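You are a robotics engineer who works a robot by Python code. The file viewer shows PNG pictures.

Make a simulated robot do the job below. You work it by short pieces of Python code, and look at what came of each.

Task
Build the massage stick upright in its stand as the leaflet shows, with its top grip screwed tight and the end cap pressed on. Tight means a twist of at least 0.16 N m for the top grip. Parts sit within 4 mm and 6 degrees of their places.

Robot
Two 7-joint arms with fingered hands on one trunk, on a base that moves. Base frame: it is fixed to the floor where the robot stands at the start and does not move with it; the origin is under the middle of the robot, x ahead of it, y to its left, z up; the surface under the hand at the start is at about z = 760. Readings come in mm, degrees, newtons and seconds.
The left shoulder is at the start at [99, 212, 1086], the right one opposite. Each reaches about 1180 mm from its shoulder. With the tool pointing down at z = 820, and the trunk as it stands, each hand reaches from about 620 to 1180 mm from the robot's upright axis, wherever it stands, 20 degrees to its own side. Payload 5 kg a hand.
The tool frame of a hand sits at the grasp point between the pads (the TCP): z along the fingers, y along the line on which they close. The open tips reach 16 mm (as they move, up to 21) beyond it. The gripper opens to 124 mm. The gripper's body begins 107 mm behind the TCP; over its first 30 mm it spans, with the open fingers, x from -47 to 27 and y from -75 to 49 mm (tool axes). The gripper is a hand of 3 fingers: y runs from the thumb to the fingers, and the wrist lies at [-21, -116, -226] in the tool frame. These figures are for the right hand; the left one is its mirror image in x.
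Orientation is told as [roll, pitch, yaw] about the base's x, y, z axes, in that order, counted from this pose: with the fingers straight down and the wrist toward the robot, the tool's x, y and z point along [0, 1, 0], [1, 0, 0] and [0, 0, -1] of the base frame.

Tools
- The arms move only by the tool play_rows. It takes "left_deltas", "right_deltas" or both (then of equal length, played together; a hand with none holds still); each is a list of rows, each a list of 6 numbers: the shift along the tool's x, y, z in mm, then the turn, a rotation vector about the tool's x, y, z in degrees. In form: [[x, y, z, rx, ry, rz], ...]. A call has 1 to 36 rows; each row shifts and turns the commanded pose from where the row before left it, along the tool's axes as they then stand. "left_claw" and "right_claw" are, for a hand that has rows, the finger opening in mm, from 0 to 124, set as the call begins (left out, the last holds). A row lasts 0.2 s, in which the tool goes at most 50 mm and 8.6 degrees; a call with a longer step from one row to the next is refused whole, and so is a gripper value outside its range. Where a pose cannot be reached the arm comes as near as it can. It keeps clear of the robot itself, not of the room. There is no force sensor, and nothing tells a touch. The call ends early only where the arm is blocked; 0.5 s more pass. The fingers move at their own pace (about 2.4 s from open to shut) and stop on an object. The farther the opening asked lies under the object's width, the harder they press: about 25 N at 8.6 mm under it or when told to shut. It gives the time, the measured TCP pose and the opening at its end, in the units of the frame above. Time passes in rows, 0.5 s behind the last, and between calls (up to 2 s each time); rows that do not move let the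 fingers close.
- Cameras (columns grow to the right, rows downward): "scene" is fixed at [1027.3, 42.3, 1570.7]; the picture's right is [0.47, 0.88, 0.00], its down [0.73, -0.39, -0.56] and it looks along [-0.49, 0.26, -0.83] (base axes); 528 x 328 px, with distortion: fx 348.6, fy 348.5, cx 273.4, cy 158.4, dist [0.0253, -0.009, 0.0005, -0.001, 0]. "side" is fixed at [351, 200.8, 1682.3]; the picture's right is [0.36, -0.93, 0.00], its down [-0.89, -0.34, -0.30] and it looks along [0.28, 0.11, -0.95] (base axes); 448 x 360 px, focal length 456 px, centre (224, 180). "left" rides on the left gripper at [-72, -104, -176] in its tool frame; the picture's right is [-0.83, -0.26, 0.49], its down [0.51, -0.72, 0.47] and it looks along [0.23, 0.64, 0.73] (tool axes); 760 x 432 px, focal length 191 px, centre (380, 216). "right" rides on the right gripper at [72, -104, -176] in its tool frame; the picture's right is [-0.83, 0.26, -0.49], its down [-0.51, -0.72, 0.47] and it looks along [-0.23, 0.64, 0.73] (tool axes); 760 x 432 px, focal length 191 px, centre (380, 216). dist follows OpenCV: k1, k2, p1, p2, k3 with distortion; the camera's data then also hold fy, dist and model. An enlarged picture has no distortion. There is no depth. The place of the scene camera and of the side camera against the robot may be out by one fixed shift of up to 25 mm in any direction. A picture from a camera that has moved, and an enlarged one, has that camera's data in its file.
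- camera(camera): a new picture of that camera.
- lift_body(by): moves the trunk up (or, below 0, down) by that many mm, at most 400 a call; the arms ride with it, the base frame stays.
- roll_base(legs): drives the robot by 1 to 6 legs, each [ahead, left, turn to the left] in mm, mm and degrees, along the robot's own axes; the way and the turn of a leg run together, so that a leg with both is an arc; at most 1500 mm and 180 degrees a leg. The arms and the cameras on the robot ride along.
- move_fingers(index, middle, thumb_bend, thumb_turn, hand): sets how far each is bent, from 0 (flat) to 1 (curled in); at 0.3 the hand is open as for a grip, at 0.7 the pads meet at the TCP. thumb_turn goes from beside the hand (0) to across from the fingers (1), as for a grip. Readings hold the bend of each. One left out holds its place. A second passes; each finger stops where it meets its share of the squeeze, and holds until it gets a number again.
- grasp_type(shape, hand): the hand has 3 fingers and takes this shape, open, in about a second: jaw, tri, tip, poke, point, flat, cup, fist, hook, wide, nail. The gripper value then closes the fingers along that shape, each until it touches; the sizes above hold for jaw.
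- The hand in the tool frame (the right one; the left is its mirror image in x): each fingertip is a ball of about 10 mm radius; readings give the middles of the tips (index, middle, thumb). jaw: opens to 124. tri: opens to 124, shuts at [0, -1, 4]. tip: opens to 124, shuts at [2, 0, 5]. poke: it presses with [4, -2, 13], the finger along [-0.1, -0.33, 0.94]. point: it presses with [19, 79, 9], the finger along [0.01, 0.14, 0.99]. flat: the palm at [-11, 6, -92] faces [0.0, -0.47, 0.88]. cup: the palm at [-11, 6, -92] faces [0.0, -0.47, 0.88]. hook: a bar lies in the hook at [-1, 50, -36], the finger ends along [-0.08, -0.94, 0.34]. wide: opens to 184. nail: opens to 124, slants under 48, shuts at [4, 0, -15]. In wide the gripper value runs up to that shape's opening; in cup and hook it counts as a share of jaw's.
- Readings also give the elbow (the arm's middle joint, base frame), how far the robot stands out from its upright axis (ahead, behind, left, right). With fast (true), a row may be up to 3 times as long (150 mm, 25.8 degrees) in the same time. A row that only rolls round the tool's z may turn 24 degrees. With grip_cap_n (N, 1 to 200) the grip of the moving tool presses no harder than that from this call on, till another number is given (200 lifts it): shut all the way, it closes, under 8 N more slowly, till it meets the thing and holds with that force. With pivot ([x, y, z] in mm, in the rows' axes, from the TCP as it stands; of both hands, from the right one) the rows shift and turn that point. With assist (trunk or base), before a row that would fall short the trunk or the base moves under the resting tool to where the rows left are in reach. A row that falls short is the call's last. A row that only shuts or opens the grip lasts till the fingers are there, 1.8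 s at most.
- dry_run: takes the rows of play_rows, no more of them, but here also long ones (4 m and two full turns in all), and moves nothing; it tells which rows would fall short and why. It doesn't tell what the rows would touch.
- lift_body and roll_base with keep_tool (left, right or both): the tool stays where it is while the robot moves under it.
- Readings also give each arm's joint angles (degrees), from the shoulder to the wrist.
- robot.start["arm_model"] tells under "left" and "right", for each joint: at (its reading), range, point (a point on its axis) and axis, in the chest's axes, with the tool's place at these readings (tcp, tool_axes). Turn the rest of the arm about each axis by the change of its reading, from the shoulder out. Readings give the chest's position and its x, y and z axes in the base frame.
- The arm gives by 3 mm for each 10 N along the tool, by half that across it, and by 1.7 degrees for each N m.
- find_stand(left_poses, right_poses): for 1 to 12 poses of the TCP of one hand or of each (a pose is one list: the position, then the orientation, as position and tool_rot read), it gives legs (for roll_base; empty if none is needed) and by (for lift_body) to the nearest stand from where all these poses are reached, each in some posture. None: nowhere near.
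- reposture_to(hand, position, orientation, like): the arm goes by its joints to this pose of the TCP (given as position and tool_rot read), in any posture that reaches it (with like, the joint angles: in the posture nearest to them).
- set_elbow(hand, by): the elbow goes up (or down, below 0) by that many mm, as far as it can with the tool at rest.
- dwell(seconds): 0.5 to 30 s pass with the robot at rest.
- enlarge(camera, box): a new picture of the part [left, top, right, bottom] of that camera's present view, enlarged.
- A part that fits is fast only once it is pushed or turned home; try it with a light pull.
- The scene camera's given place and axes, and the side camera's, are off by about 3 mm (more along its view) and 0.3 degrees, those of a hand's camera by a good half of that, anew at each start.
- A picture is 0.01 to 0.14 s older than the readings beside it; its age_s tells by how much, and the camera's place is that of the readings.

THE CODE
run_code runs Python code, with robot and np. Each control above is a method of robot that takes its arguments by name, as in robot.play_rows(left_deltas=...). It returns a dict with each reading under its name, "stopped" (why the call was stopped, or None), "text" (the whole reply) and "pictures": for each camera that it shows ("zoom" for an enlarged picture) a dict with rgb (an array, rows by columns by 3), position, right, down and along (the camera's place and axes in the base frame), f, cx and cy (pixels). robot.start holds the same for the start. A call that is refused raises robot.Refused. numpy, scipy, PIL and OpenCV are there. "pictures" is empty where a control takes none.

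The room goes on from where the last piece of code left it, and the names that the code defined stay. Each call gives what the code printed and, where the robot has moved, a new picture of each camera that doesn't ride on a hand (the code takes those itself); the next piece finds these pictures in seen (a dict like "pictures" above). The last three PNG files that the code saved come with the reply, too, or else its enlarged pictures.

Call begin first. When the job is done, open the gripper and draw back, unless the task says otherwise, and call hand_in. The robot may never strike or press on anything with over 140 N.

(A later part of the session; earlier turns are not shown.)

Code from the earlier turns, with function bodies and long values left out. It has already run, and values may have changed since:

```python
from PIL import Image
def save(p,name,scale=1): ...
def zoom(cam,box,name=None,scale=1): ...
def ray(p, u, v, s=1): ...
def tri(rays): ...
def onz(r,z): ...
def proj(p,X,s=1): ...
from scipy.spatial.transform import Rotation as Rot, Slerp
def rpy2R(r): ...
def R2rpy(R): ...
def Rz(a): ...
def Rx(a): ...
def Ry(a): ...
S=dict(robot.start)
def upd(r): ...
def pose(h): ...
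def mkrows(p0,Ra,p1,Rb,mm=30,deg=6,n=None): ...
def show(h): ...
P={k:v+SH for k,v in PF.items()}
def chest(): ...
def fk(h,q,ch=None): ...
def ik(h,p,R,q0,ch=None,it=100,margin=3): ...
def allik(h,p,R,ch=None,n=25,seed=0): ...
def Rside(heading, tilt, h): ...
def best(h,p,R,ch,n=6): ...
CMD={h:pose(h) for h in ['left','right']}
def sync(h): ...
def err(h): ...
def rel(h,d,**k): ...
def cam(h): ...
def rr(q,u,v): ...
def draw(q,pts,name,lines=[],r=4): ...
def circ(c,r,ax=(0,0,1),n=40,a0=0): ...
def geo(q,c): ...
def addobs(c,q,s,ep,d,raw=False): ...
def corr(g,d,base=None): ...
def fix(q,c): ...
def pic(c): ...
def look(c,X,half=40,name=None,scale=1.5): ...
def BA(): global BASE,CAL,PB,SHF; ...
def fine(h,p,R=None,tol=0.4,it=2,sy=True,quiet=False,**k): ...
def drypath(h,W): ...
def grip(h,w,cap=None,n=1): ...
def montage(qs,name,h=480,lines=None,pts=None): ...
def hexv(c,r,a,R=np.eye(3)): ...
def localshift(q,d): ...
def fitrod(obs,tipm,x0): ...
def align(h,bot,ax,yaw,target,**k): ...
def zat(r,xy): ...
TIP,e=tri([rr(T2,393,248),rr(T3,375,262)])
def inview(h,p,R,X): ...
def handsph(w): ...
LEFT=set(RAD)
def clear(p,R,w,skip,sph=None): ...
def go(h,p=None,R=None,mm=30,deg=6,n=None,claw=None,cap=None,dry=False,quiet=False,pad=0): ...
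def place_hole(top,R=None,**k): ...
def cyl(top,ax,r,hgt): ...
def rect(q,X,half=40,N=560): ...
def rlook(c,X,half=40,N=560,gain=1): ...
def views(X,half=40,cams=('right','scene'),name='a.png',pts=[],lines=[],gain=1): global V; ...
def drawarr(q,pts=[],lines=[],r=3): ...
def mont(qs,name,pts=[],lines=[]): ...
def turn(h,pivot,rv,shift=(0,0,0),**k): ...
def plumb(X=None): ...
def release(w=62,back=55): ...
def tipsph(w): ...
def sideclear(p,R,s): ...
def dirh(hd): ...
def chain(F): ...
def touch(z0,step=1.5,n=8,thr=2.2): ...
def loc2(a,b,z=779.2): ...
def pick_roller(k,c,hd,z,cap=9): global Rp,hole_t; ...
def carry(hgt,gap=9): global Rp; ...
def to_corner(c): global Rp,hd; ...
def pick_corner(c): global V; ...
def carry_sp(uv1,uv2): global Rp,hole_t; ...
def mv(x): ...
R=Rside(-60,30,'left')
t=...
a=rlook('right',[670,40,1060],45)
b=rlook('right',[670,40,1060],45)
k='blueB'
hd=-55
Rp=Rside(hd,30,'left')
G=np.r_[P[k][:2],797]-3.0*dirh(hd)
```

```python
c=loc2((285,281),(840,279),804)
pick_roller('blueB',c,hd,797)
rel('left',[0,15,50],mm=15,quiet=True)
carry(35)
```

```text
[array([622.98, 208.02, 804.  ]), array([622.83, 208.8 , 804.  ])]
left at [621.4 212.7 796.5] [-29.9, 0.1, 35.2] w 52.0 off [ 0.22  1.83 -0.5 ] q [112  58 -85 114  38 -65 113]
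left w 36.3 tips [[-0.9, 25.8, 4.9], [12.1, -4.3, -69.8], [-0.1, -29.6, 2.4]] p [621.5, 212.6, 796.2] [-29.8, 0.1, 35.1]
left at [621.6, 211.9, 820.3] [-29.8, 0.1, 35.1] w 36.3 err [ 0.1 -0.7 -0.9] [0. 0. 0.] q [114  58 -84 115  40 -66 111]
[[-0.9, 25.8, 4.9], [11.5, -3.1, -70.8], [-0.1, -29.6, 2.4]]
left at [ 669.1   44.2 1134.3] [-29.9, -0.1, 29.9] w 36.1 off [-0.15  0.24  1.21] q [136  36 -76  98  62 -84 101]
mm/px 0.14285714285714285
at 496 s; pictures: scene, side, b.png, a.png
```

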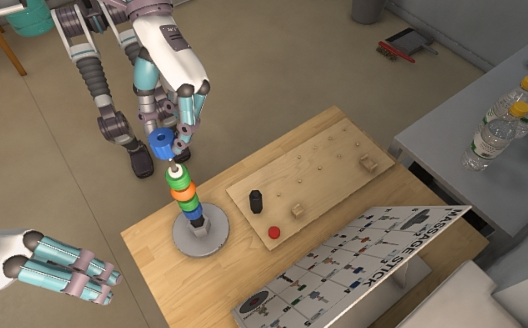

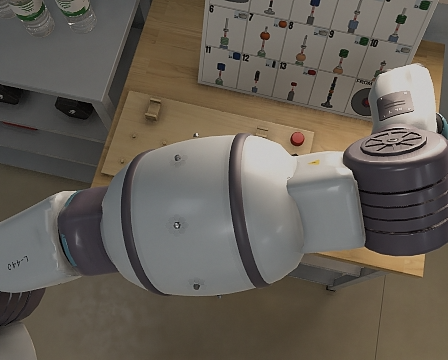

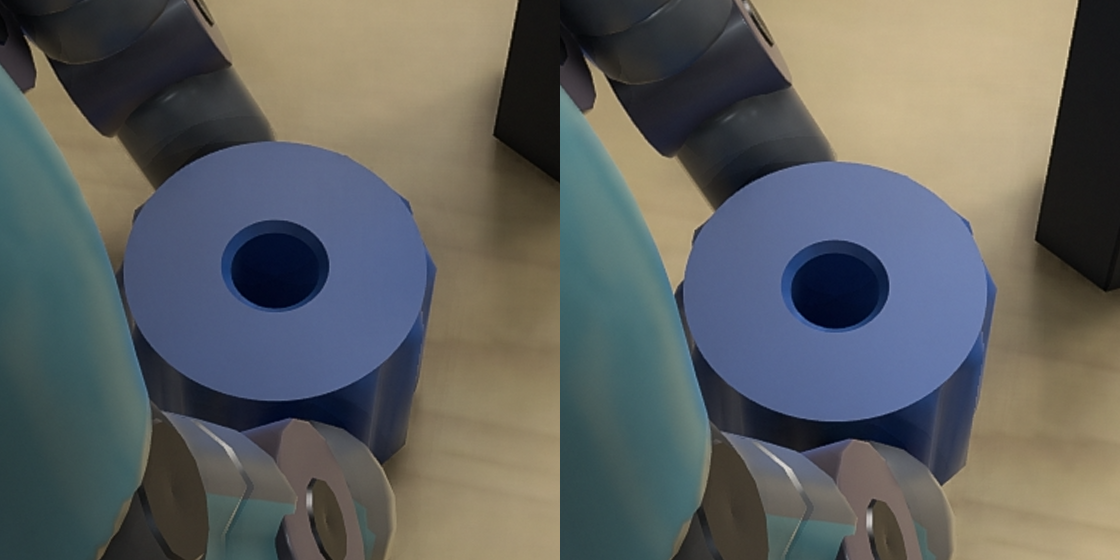

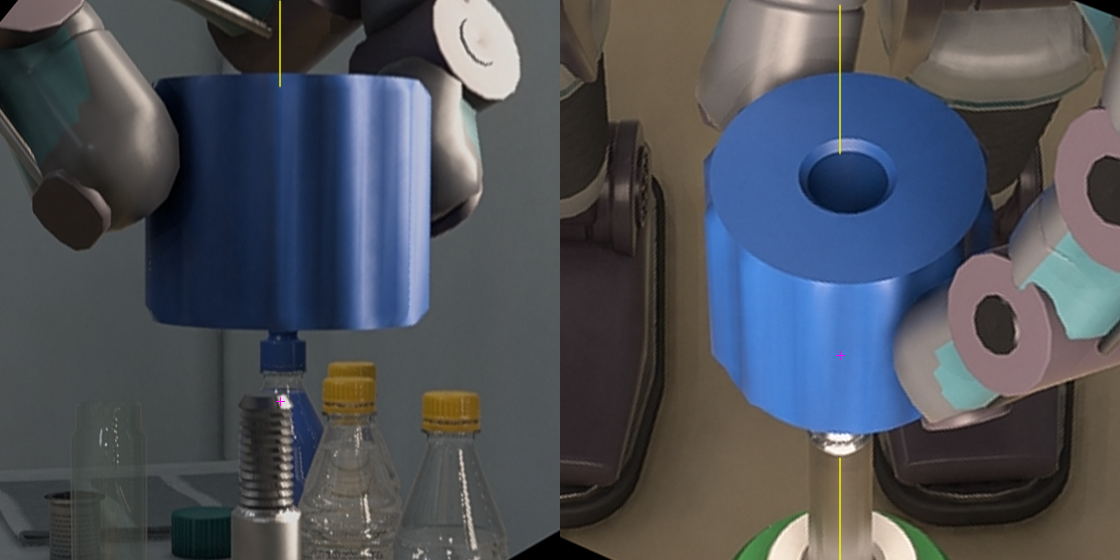

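```python
sync('left'); rel('left',[-3.2,-1.1,-7],mm=3)
views(TIP+[0,0,12],40,pts=[TIP],lines=plumb())
```

```text
left at [667.0, 42.7, 1128.5] [-30.0, -0.1, 30.0] w 36.1 err [ 1.1 -0.4  1.2] [-0.09 -0.05  0.1 ] q [136  36 -76  99  61 -84 102]
mm/px 0.14285714285714285
at 497 s; pictures: scene, side, a.png
```

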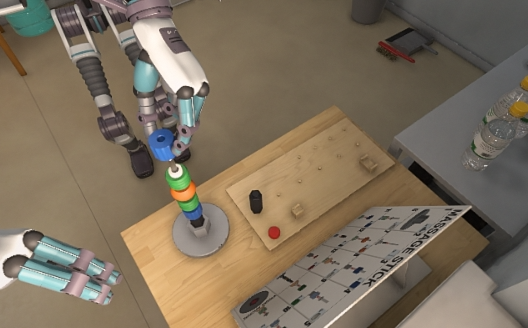

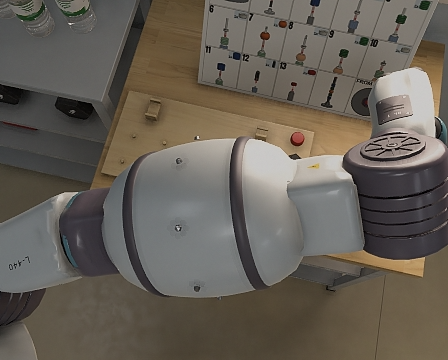

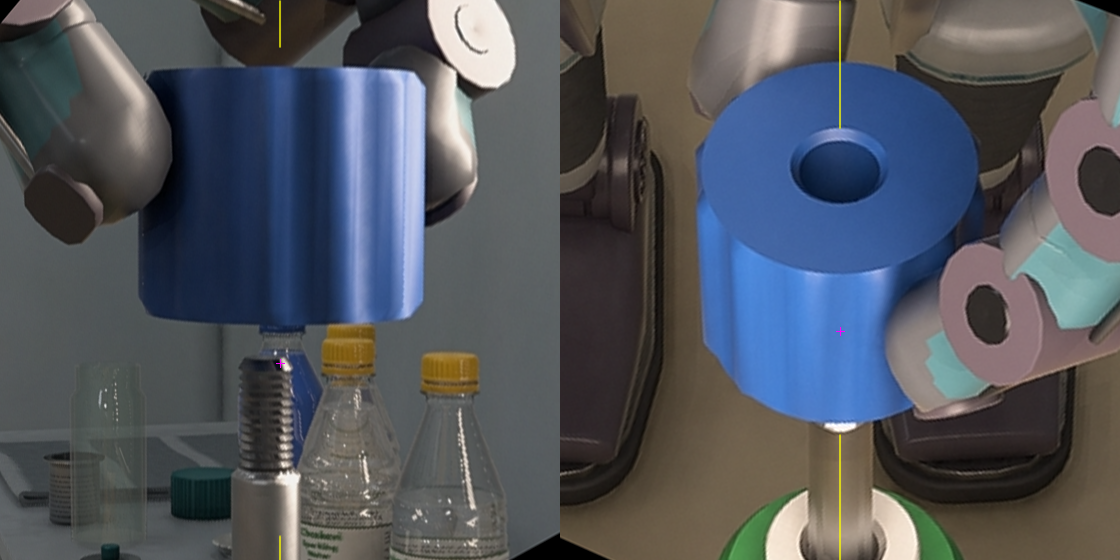

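```python
rel('left',[-2.0,0.1,-2],mm=3,quiet=True); rel('left',[0,0,-13],mm=3)
views(TIP,40,pts=[TIP])
```

```text
left at [666.0, 43.1, 1112.8] [-30.0, -0.1, 29.9] w 34.7 err [ 2.1 -0.1  0.5] [-0.09 -0.05 -0.  ] q [134  36 -76 100  60 -84 102]
mm/px 0.14285714285714285
at 499 s; pictures: scene, side, a.png
```

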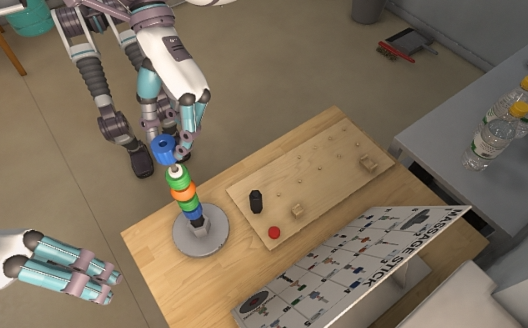

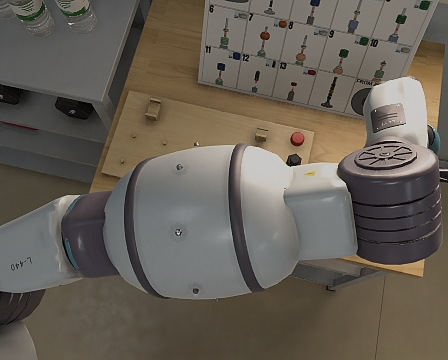

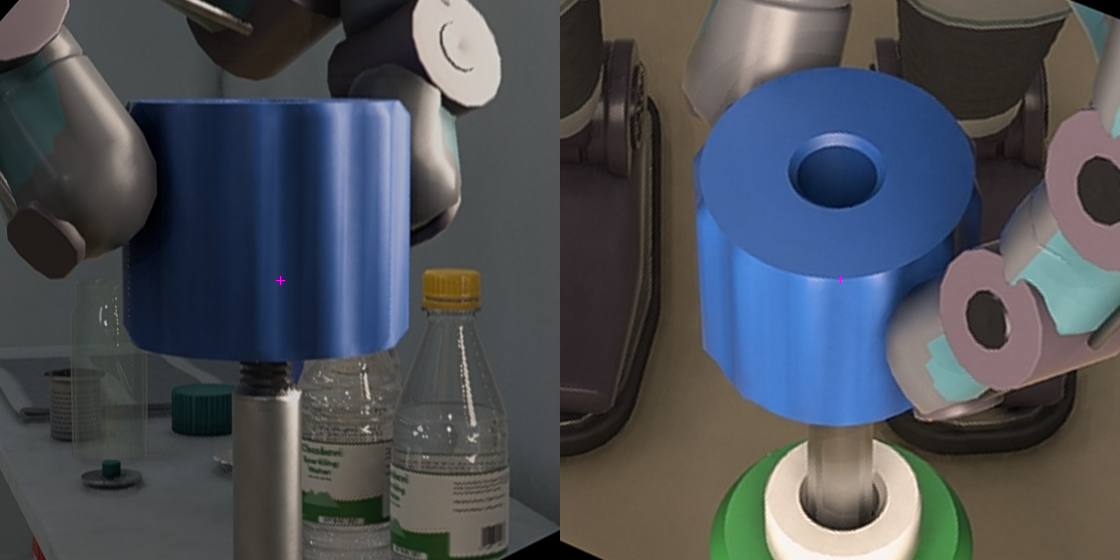

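```python
rel('left',[0,0.2,-41],mm=3.5)
release(58); rel('left',[0,70,10],quiet=True)
views([670,40,1070],42,name='b.png',pts=[TIP])
r=upd(robot.grasp_type(shape='jaw',hand='left')); sync('left')
go('left',[640,260,1000],rpy2R([0,0,0]),claw=44)
V=[rlook(c,[686,181,835],35) for c in ('left','scene')]; 
for v in V: v['rgb']=(255*(v['rgb']/255.)**0.55).astype(np.uint8)
mont(V,'a.png',[P['grip']])
```

```text
left at [665.9, 41.6, 1071.6] [-30.0, -0.1, 29.9] w 34.7 err [ 2.  -1.8  0.3] [-0.09 -0.05 -0.  ] q [131  37 -77 102  57 -82 104]
left w 57.5 tips [[-0.5, 38.1, 5.0], [12.4, -4.2, -58.1], [-0.5, -39.9, 4.6]] p [665.8, 41.6, 1071.9] [-30.0, -0.1, 29.9]
mm/px 0.15
left at [639.1, 258.7, 1000.2] [-0.1, 0.2, -0.1] w 44.0 err [-0.9 -1.3  0.2] [-0.1  0.2 -0.1] q [130  53 -78 100  68 -79  47]
at 509 s; pictures: scene, side, b.png, a.png
```

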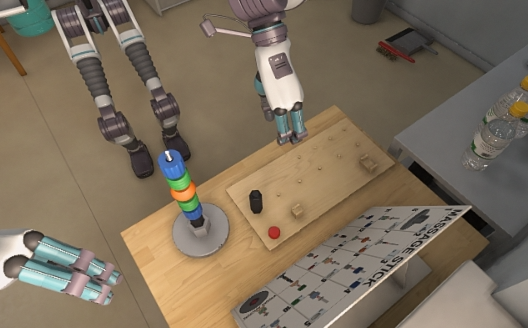

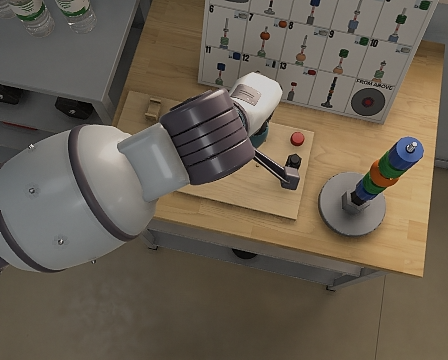

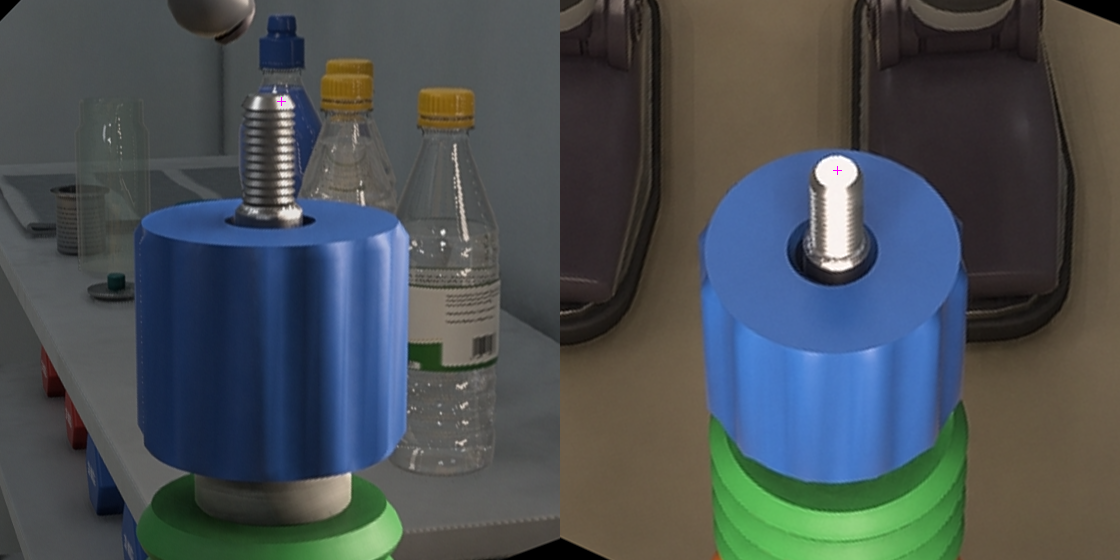

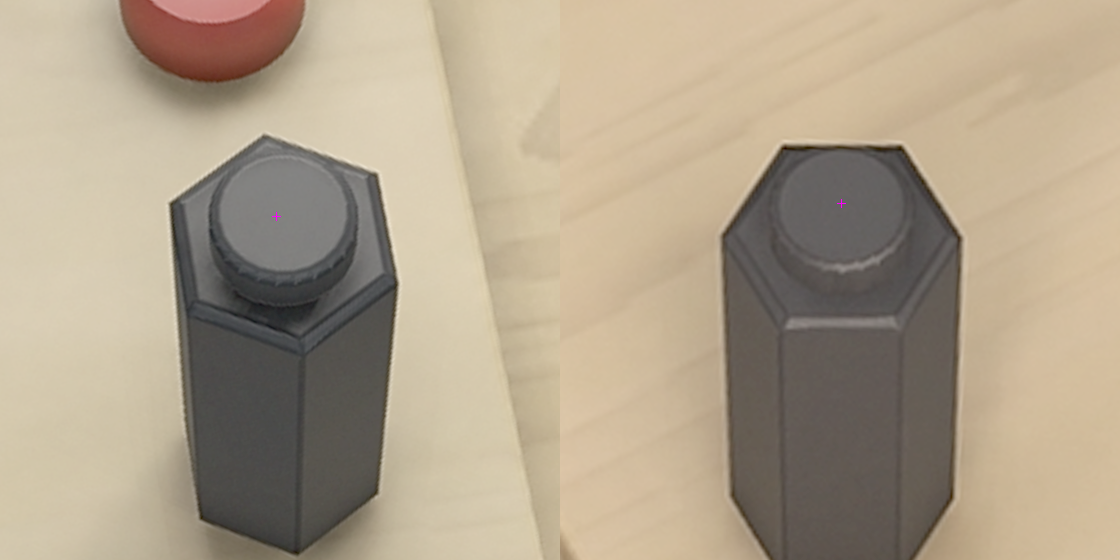

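```python
top,e=tri([rr(V[0],283,214),rr(V[1],841-560,210)]); print(top,e)
Hh=np.array([onz(rr(V[1],u-560,v),846) for u,v in [(783,147),(902,147),(961,238),(900,331),(780,331),(722,235)]]); c0=Hh.mean(0); d=Hh-c0
print(c0,np.linalg.norm(d,axis=1),np.degrees(np.arctan2(d[:,1],d[:,0]))%60)
Hh=np.array([onz(rr(V[0],u,v),846) for u,v in [(266,135),(378,173),(398,284),(303,355),(188,317),(170,203)]]); c1=Hh.mean(0); d=Hh-c1
print(c1,np.linalg.norm(d,axis=1),np.degrees(np.arctan2(d[:,1],d[:,0]))%60)
grip('left',26,n=3)
r=upd(robot.grasp_type(shape='tri',hand='left'))
grip('left',40,n=3); grip('left',26,n=3); grip('left',20,n=3)
```

```text
[686.25 180.82 854.11] [0.19, 0.19]
[685.9  181.22 846.  ] [14.68 14.82 14.78 14.8  14.96 14.75] [7.58 7.33 7.79 7.03 7.75 6.47]
[686.01 180.53 846.  ] [14.89 14.99 14.81 14.82 15.07 14.96] [6.99 7.93 7.26 7.38 8.55 7.13]
left w 26.2 tips [[-7.7, 22.5, 5.0], [16.7, 22.1, 5.5], [-0.1, -24.1, 2.9]] p [639.1, 258.5, 1000.5] [-0.2, 0.2, 0.0]
left w 40.1 tips [[-13.4, 29.1, 5.1], [12.0, 29.3, 4.9], [0.4, -31.0, 3.2]] p [639.1, 258.5, 1000.5] [-0.2, 0.2, 0.0]
left w 27.1 tips [[-12.3, 22.5, 4.7], [11.8, 21.6, 3.7], [0.0, -23.2, 2.7]] p [639.1, 258.5, 1000.5] [-0.2, 0.2, 0.0]
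left w 21.5 tips [[-12.4, 19.7, 4.5], [12.2, 19.7, 4.9], [-0.3, -19.9, 2.9]] p [639.1, 258.5, 1000.5] [-0.2, 0.2, 0.0]
at 517 s; pictures: scene, side
```

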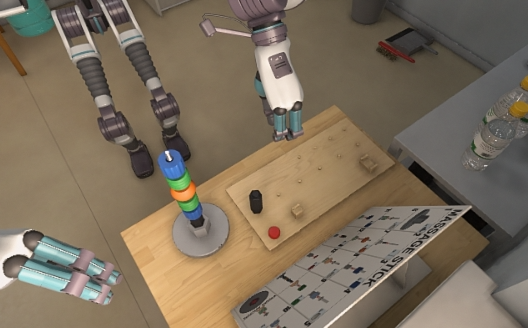

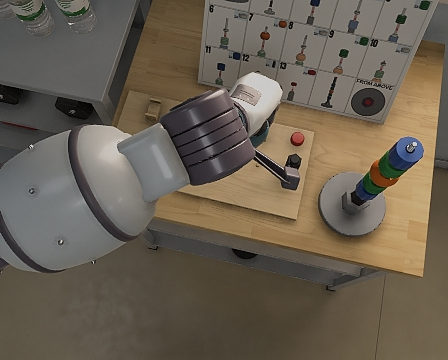

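```python
P['grip']=np.array([686.0,180.9,854.3])
X=[670,40,1160]
for y0 in [20,0]:
    drypath('left',[([686,181,830],rpy2R([0,0,-22.6])),([680,160,1170],rpy2R([0,0,y0])),(X,rpy2R([0,0,y0])),(X,rpy2R([0,0,-60])),(X,rpy2R([0,0,-130]))])
Rp=rpy2R([0,0,-22.6]); G=np.r_[P['grip'][:2],825]+Rp@[0,0.7,0]
sync('left'); go('left',G+[0,0,90],Rp,claw=40,quiet=True)
fine('left',G+[0,0,50],Rp,mm=15,it=1)
p,R=pose('left')
views(P['grip']+[0,0,5],45,cams=('left','side'),pts=[P['grip']]+[p+R@np.array(t) for t in S['left_fingertips']],gain=1.5)
```

```text
13 every row is in reach
left fingertips at the last pose, as now bent (base frame): [[649.0, 34.0, 1154.0], [667.0, 18.0, 1154.0], [684.0, 57.0, 1156.0]]
12 every row is in reach
left fingertips at the last pose, as now bent (base frame): [[649.0, 34.0, 1154.0], [667.0, 18.0, 1154.0], [684.0, 56.0, 1156.0]]
left at [685.8 182.  874.7] [0.1, -0.2, -22.9] w 38.4 off [-0.85  1.37 -0.3 ] q [120  46 -80  93  71 -62  26]
mm/px 0.16071428571428573
at 521 s; pictures: scene, side, a.png
```

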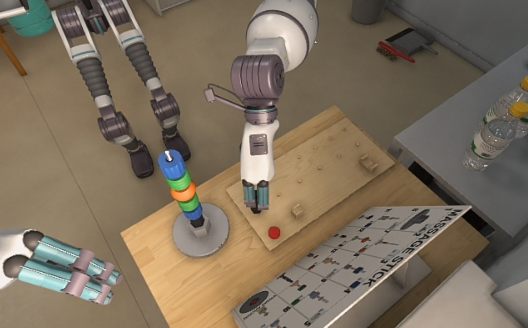

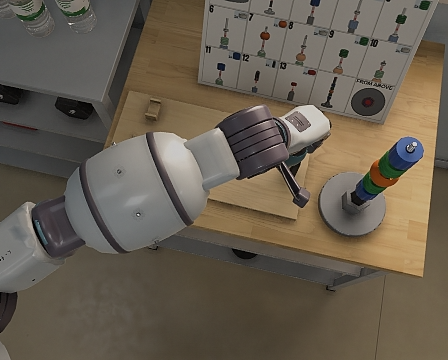

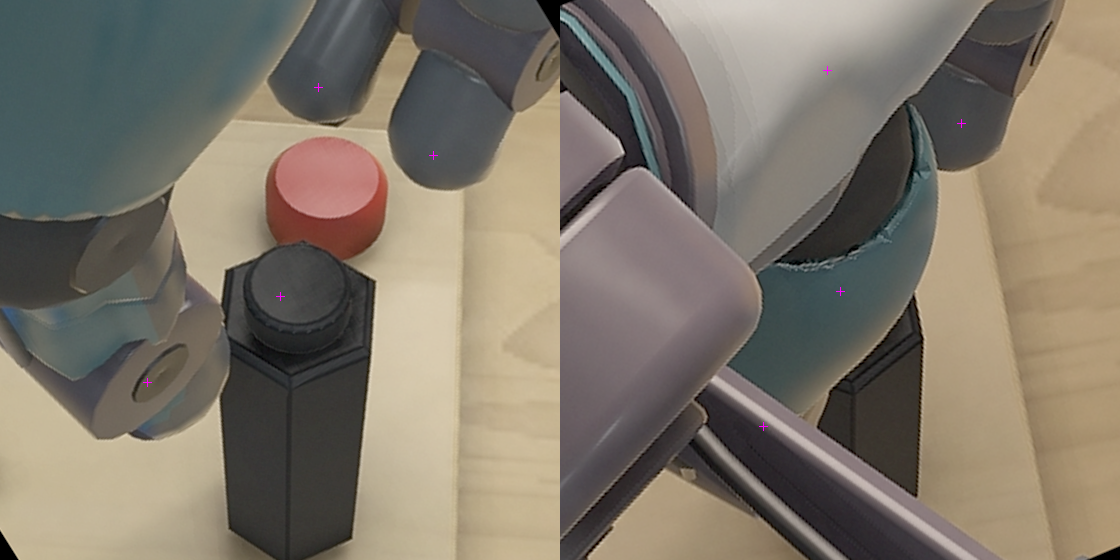

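```python
c1=onz(rr(V[0],298,284),854.3); print(c1)
G=np.r_[(P['grip'][:2]*2+c1[:2])/3,825]+Rp@[0,0.7,0]
fine('left',G,Rp,mm=8,it=1)
views([686,181,820],45,cams=('right','scene'),gain=1.5)
```

```text
[689.1  178.55 854.3 ]
left at [685.8 180.6 826. ] [-0.3, -0.2, -22.4] w 38.4 off [-1.88  0.75  1.  ] q [117  46 -81  92  68 -58  27]
mm/px 0.16071428571428573
at 524 s; pictures: scene, side, a.png
```

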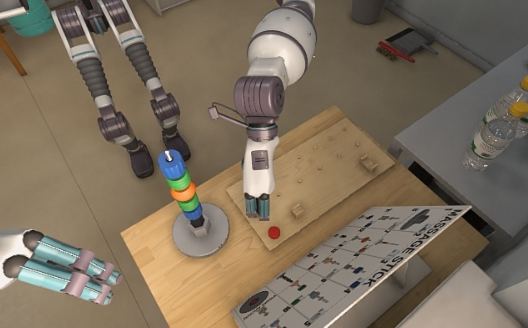

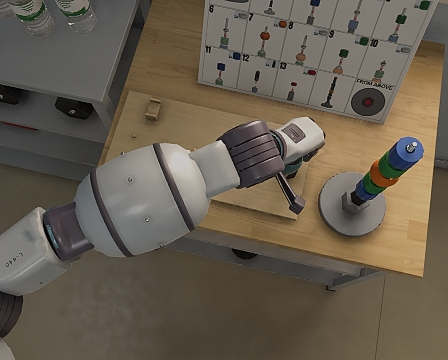

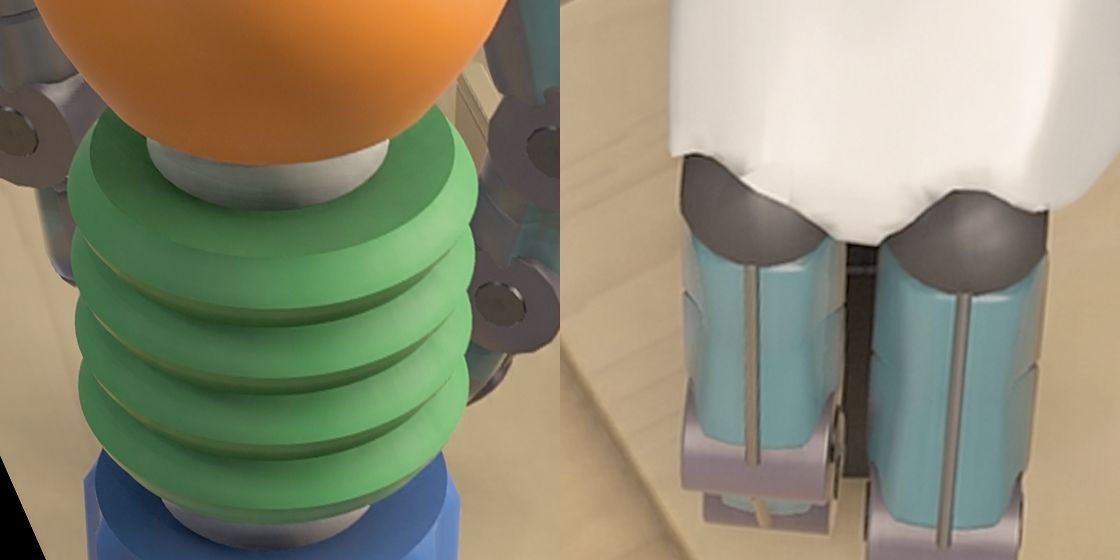

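```python
sync('left'); rel('left',Rp@[-1.6,1.0,0])
a=rlook('left',[686,181,825],45,gain=1.5)
grip('left',0,cap=6,n=4); grip('left',0,cap=14,n=4)
b=rlook('left',[686,181,825],45,gain=1.5)
p,R=pose('left'); hole_t=R.T@(np.r_[P['grip'][:2],769]-p); print(hole_t)
sync('left'); rel('left',[0,0,30],mm=6); print(S['left_fingertips'])
d=rlook('left',[686,181,855],45,gain=1.5); mont([a,b,d],'a.png')
```

```text
left at [687.0, 179.1, 824.9] [-0.3, -0.2, -22.4] w 38.4 err [ 0.89  0.36 -1.1 ] [0. 0. 0.] q [117  46 -81  92  68 -58  27]
left w 17.5 tips [[-12.3, 19.0, 4.5], [12.6, 18.1, 5.0], [0.9, -21.8, 4.4]] p [687.0, 179.4, 825.0] [-0.3, -0.2, -22.4]
left w 17.0 tips [[-12.3, 19.0, 4.5], [12.1, 17.3, 3.6], [-0.2, -20.2, 4.5]] p [686.9, 179.5, 825.0] [-0.3, -0.1, -22.4]
[ 1.24 -1.46 55.99]
left at [686.9, 178.6, 855.4] [-0.3, -0.2, -22.4] w 17.3 err [ 0.  -0.9  0.4] [-0.04 -0.09  0.  ] q [119  46 -81  92  70 -60  27]
[[-11.0, 18.9, 5.4], [12.1, 17.3, 3.6], [-0.4, -19.6, 3.2]]
at 529 s; pictures: scene, side, a.png
```

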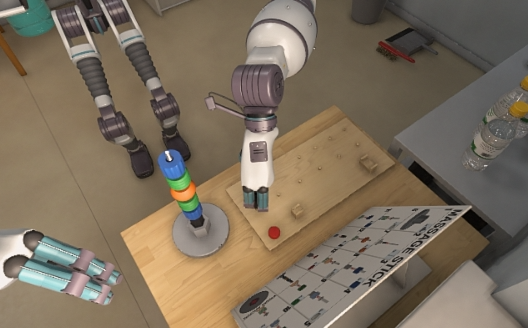

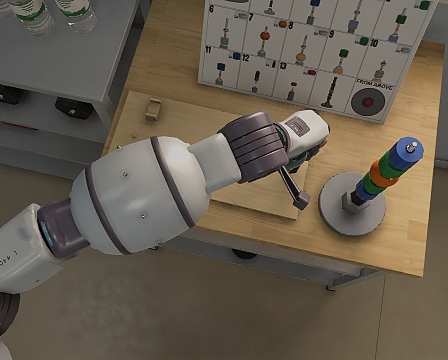

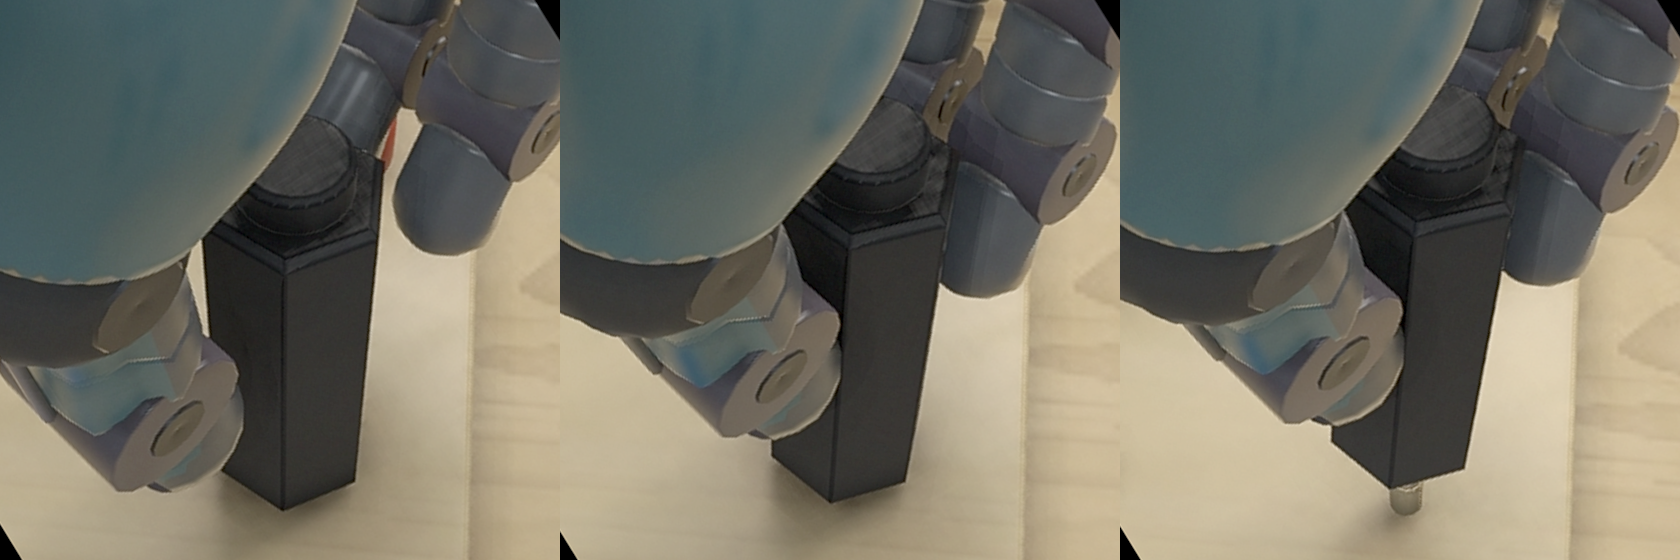

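```python
rel('left',[0,0,60],mm=15,quiet=True)
Rp=rpy2R([0,0,15])
go('left',[675,170,1175],Rp,mm=30,quiet=True)
hole_t=np.array([0.5,-1,56.])
place_hole(TIP+[0,0,12],mm=20,it=1)
views(TIP+[0,0,35],60,pts=[TIP],lines=[[TIP+[0,0,120],TIP+[0,0,100]]],gain=1.4)
```

```text
left at [ 672.2   39.9 1165.8] [0.0, 0.1, 14.8] w 16.5 off [0.85 0.45 0.9 ] q [144  24 -78  81  68 -98  67]
mm/px 0.21428571428571427
at 535 s; pictures: scene, side, a.png
```

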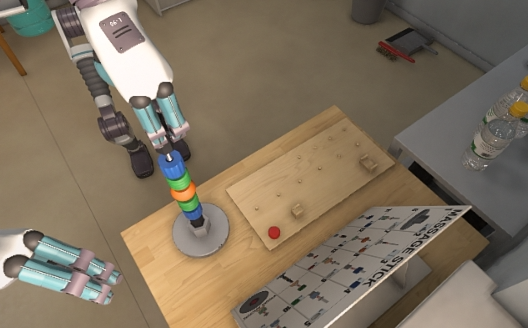

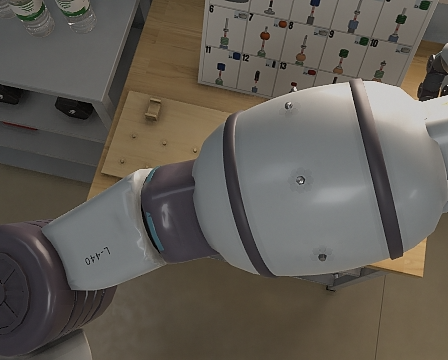

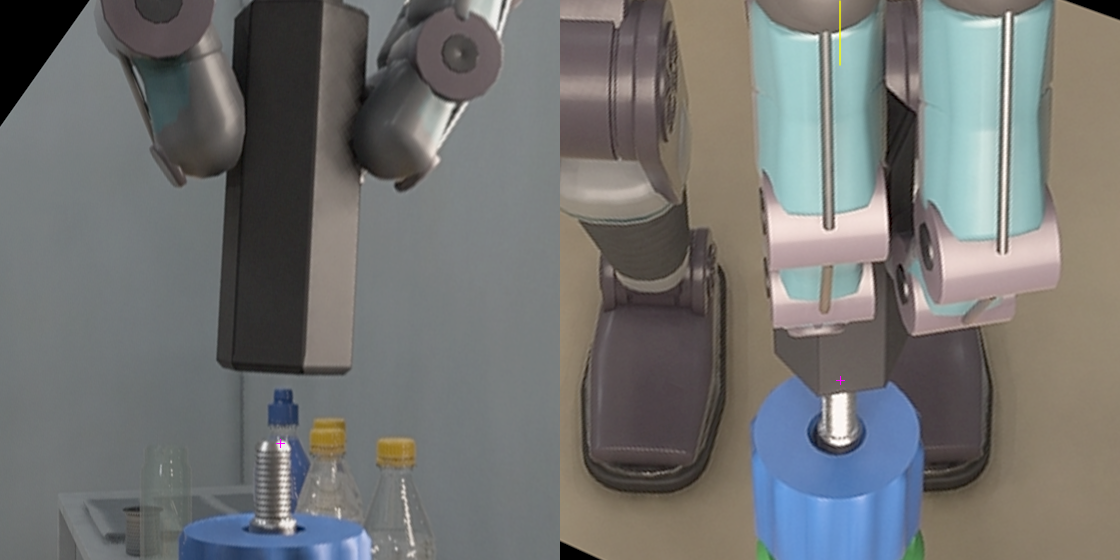

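```python
pA,RA=pose('left')
go('left',None,rpy2R([0,0,-75]),deg=8)
views(TIP+[0,0,45],60,pts=[TIP],lines=[[TIP+[0,0,120],TIP+[0,0,100]]],gain=1.4)
```

```text
left at [671.7, 40.2, 1165.7] [0.4, -0.2, -75.1] w 16.4 err [0.35 0.75 0.8 ] [-0.09 -0.44 -0.1 ] q [134  23 -62  63 102 -89 -30]
mm/px 0.21428571428571427
at 538 s; pictures: scene, side, a.png
```

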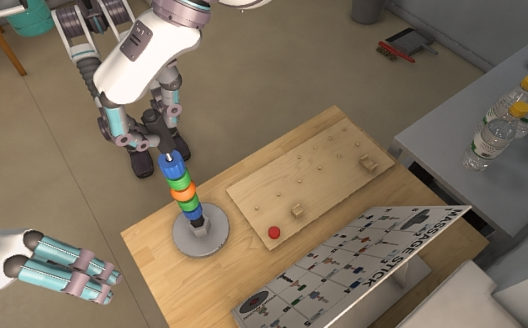

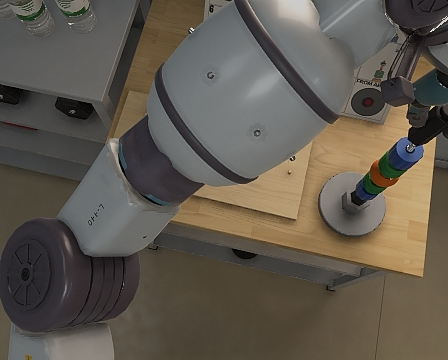

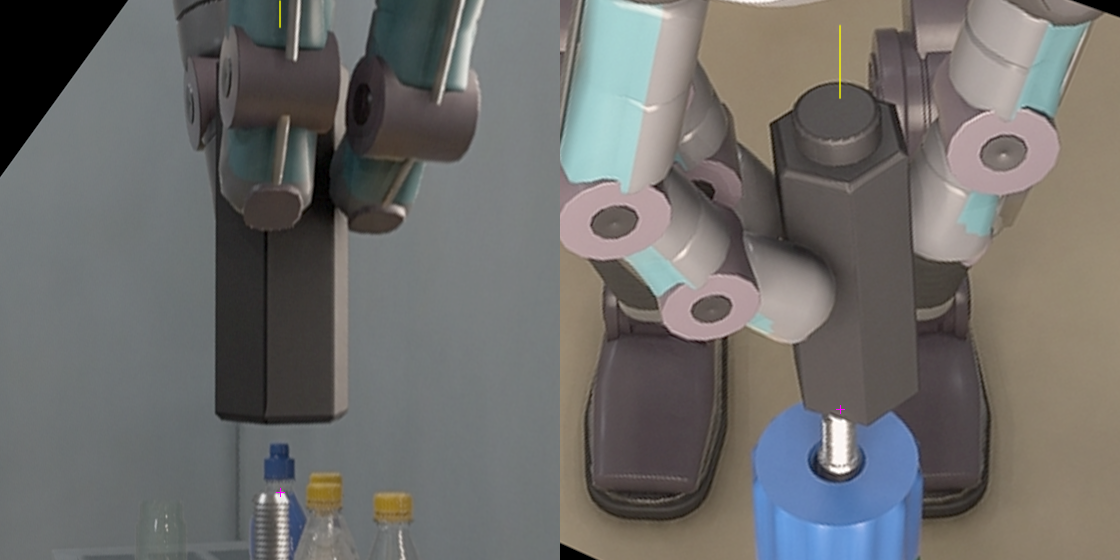

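```python
a_t=np.array([-0.012,0.049,-1]); a_t/=np.linalg.norm(a_t)
def Rplumb(yaw,a_t):
    R=rpy2R([0,0,yaw]); a=R@a_t
    return Rot.from_rotvec(np.cross(a,[0,0,1])).as_matrix()@R
AX=np.array([668.0,38.0]); bt=np.array([-1.4,-2.05,56])
Rp=Rplumb(15,a_t)
sync('left'); go('left',np.r_[AX,TIP[2]+12]-Rp@bt,Rp,deg=8,quiet=True)
fine('left',np.r_[AX,TIP[2]+3]-Rp@bt,Rp,mm=4,it=1)
views(TIP+[0,0,20],45,pts=[TIP],gain=1.4)
```

```text
left at [ 666.4   39.5 1156.4] [-1.1, -2.5, 15.1] w 16.4 off [-0.4  -0.32  0.49] q [143  26 -79  86  66 -97  70]
mm/px 0.16071428571428573
at 542 s; pictures: scene, side, a.png
```

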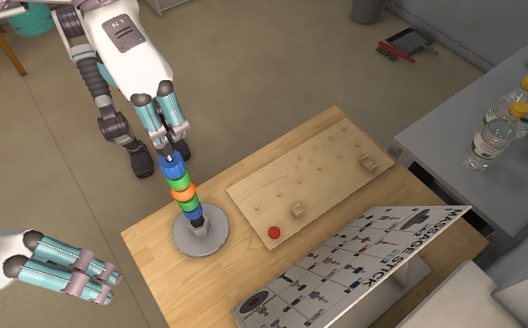

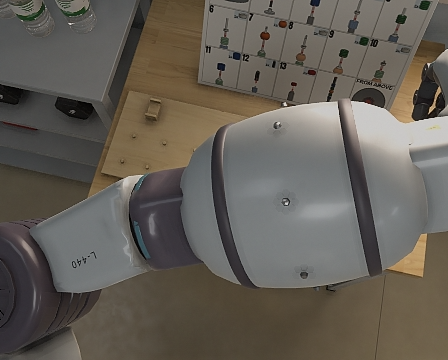

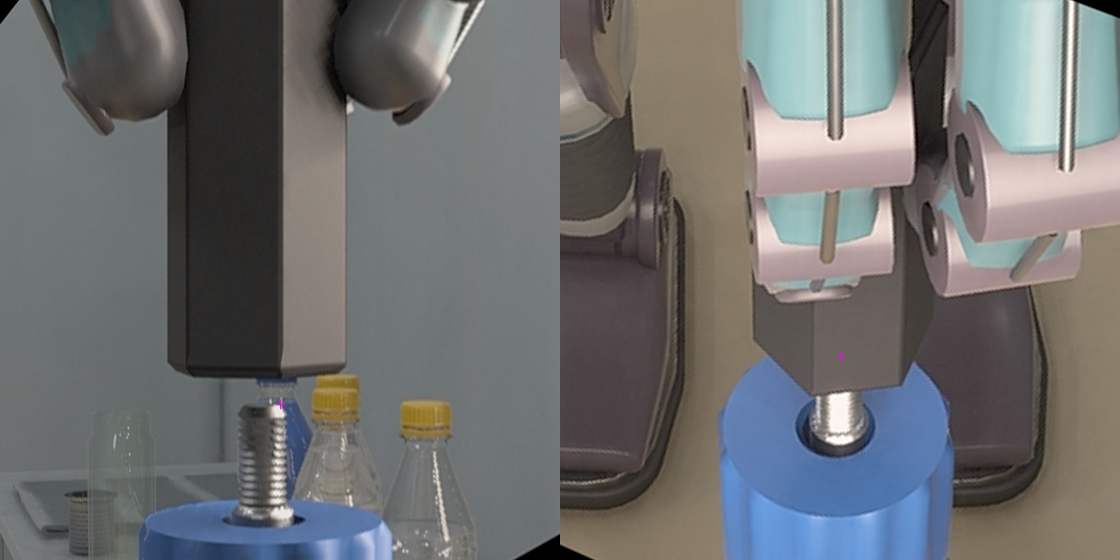

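```python
sync('left'); rel('left',[0.8,-0.6,-2],mm=2)
for i in range(8):
    rel('left',[0,0,-2.5],quiet=True); e=err('left'); print(S['left_position'],e[0],e[1])
    if e[0][2]>2.3: break
views(TIP+[0,0,10],45,pts=[TIP],gain=1.4)
```

```text
left at [667.0, 39.3, 1154.6] [-1.1, -2.5, 15.1] w 16.4 err [-0.2  0.4  0.2] [0. 0. 0.] q [143  26 -80  86  66 -97  70]
[668.5, 39.4, 1150.6] [ 1.3  0.5 -1.3] [0. 0. 0.]
[666.6, 39.5, 1148.1] [-0.6  0.6 -1.3] [0. 0. 0.]
[668.0, 39.1, 1145.6] [ 0.8  0.2 -1.3] [0. 0. 0.]
[664.9, 41.0, 1145.3] [-2.3  2.1  0.9] [ 0.15 -0.17  0.  ]
[667.1, 38.6, 1140.4] [-0.1 -0.3 -1.5] [ 0.03 -0.1  -0.  ]
[666.6, 38.4, 1140.1] [-0.6 -0.5  0.7] [-0.04 -0.22 -0.  ]
[665.2, 40.0, 1140.3] [-2.   1.1  3.4] [ 0.12 -0.07 -0.1 ]
mm/px 0.16071428571428573
at 547 s; pictures: scene, side, a.png
```

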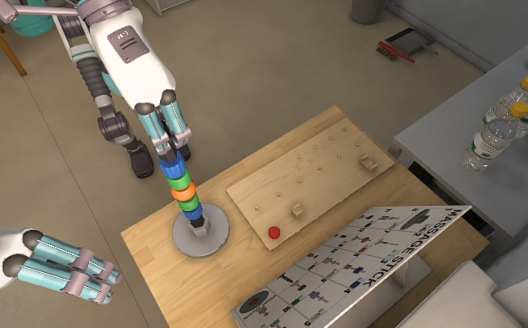

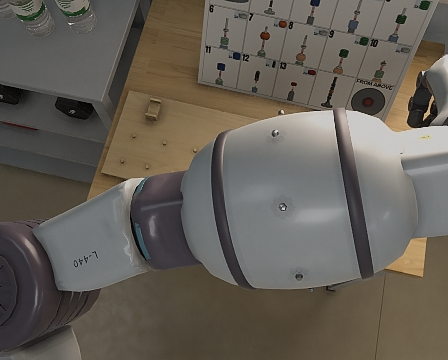

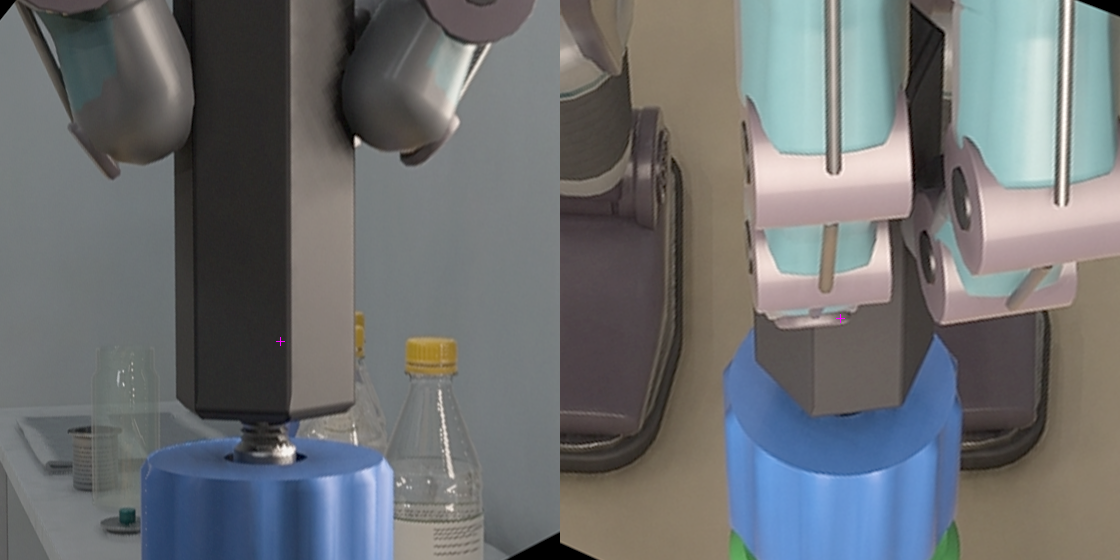

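```python
rel('left',[0.3,-0.3,2.3])
def twist(deg,dz=0,step=6,quiet=False):
    p,R=CMD['left']; piv=p+R@(bt+a_t*52)
    n=int(np.ceil(abs(deg)/30))
    rows=[]
    for i in range(n):
        Q=Rz(deg/n); p1=piv+Q@(p-piv)+[0,0,dz/n]; R1=Q@R; piv=piv+[0,0,dz/n]
        rows+=mkrows(p,R,p1,R1,30,step); p,R=p1,R1
    for i in range(0,len(rows),36):
        r=upd(robot.play_rows(left_deltas=rows[i:i+36]))
        if r['stopped'] or 'short' in r['text']: print(r['text']); sync('left'); raise RuntimeError('short')
    CMD['left']=(p,R); e=err('left')
    if not quiet: print('yaw',S['left_tool_rot'],'p',S['left_position'],'err',e[0],e[1],'tips',S['left_fingertips'],'q',np.round(S['left_joint angles']).astype(int))
def gapview(name='a.png'):
    a=rlook('right',[670,40,1088],22,gain=1.4); b=rlook('scene',[670,40,820],45,gain=1.2)
    Image.fromarray(np.concatenate([drawarr(a,[[670,40,1080.5]]),drawarr(b,[P['h%d'%i] for i in range(1,7)])],1)).save(name)
gapview('a.png'); twist(-70,-0.3); gapview('b.png')
```

```text
left at [665.6, 40.0, 1140.7] [-0.9, -2.7, 15.1] w 16.3 err [-1.9  1.4  1.5] [ 0.24 -0.14  0.01] q [142  26 -80  87  65 -96  71]
yaw [-0.9, -2.6, -55.1] p [669.7, 39.8, 1139.4] err [-0.33  1.3   0.5 ] [ 0.03 -0.22 -0.19] tips [[-11.0, 18.9, 5.4], [13.6, 16.3, 5.1], [0.0, -19.4, 4.4]] q [133  30 -66  76  95 -78  -7]
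at 550 s; pictures: scene, side, a.png, b.png
```

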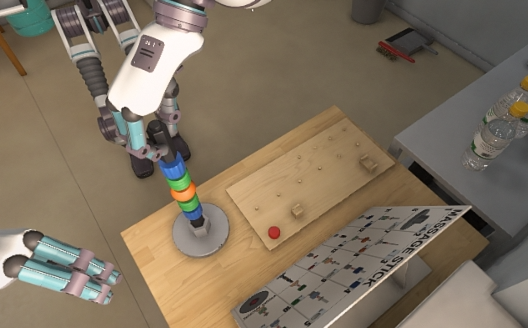

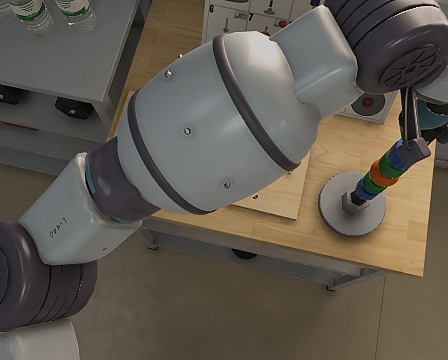

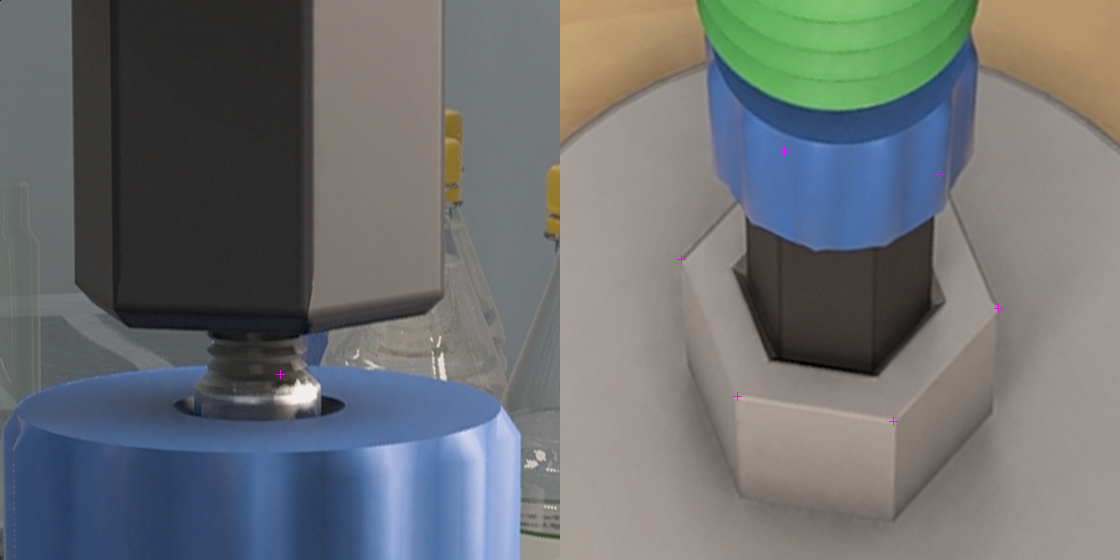

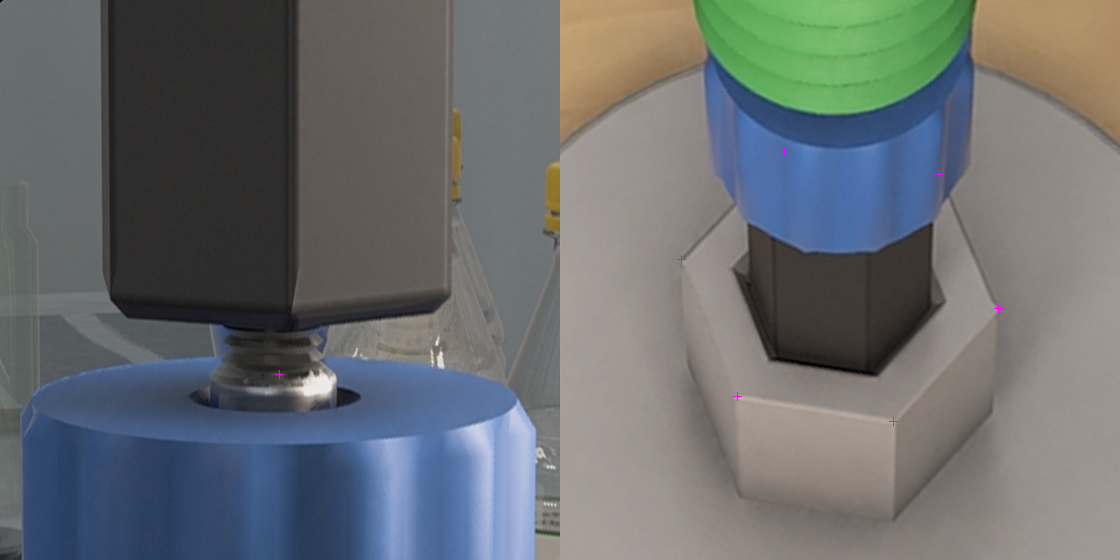

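```python
twist(-70,-0.5); gapview('a.png')
```

```text
yaw [-1.1, -2.7, -125.0] p [669.2, 37.5, 1138.3] err [-1.6   1.41 -0.1 ] [-0.16  0.11 -0.1 ] tips [[-11.0, 18.9, 5.4], [13.6, 16.3, 5.1], [0.0, -19.4, 4.4]] q [ 140    7  -72   28  122 -116  -86]
at 553 s; pictures: scene, side, a.png
```

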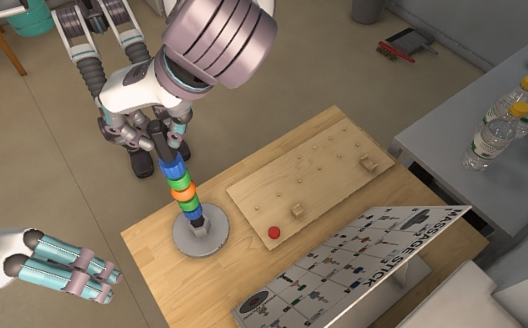

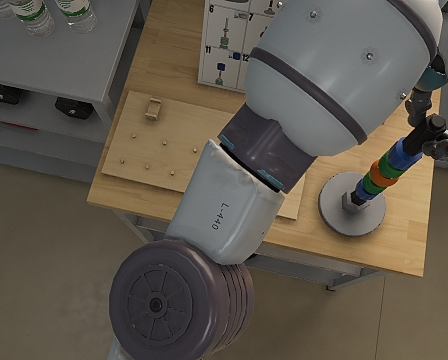

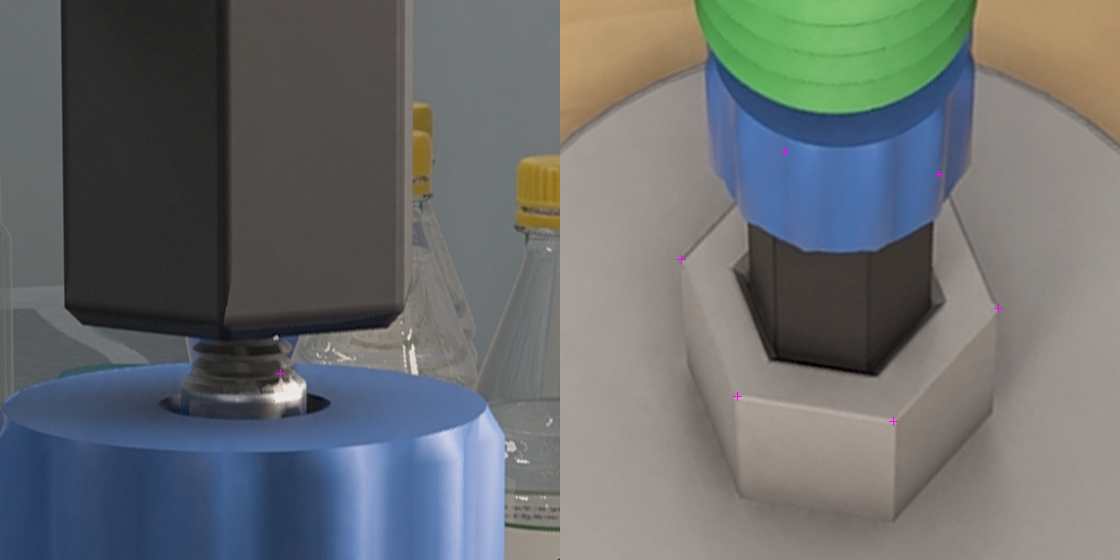

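```python
ZT=1139.0
def regrip(yaw,cap=12,z=None):
    grip('left',46,n=1)
    R=Rplumb(yaw,a_t); sync('left')
    p=np.r_[AX,0]-R@(bt+a_t*52); p[2]=ZT if z is None else z
    go('left',p,R,deg=8,quiet=True)
    fine('left',p,R,it=0)
    grip('left',0,cap=cap,n=2); sync('left')
regrip(-5)
V=[rlook('right',[670,40,1125],55,gain=1.4),rlook('left',[670,40,1140],45,gain=1.4)]; mont(V,'b.png')
twist(-100,-1.0); gapview('a.png')
```

```text
left w 45.4 tips [[-11.5, 31.8, 4.8], [13.4, 32.3, 5.1], [-0.2, -33.9, 4.7]] p [669.7, 35.9, 1137.8] [-1.1, -2.2, -125.0]
left at [ 668.3   40.1 1138. ] [-0.5, -2.9, -5.2] w 45.6 off [ 0.81 -0.02 -1.  ] q [154  31 -97  88  82 -73  55]
left w 17.9 tips [[-12.1, 20.1, 5.3], [13.0, 12.6, 5.0], [-0.1, -25.2, 3.9]] p [668.5, 40.1, 1137.8] [-0.5, -2.9, -5.2]
yaw [-0.7, -3.2, -105.2] p [670.3, 39.5, 1136.8] err [-0.88  1.38  0.  ] [-0.24  0.27 -0.01] tips [[-13.0, 19.7, 5.2], [12.8, 11.9, 3.7], [-0.8, -21.0, 2.7]] q [139  18 -74  47 124 -99 -64]
at 565 s; pictures: scene, side, b.png, a.png
```

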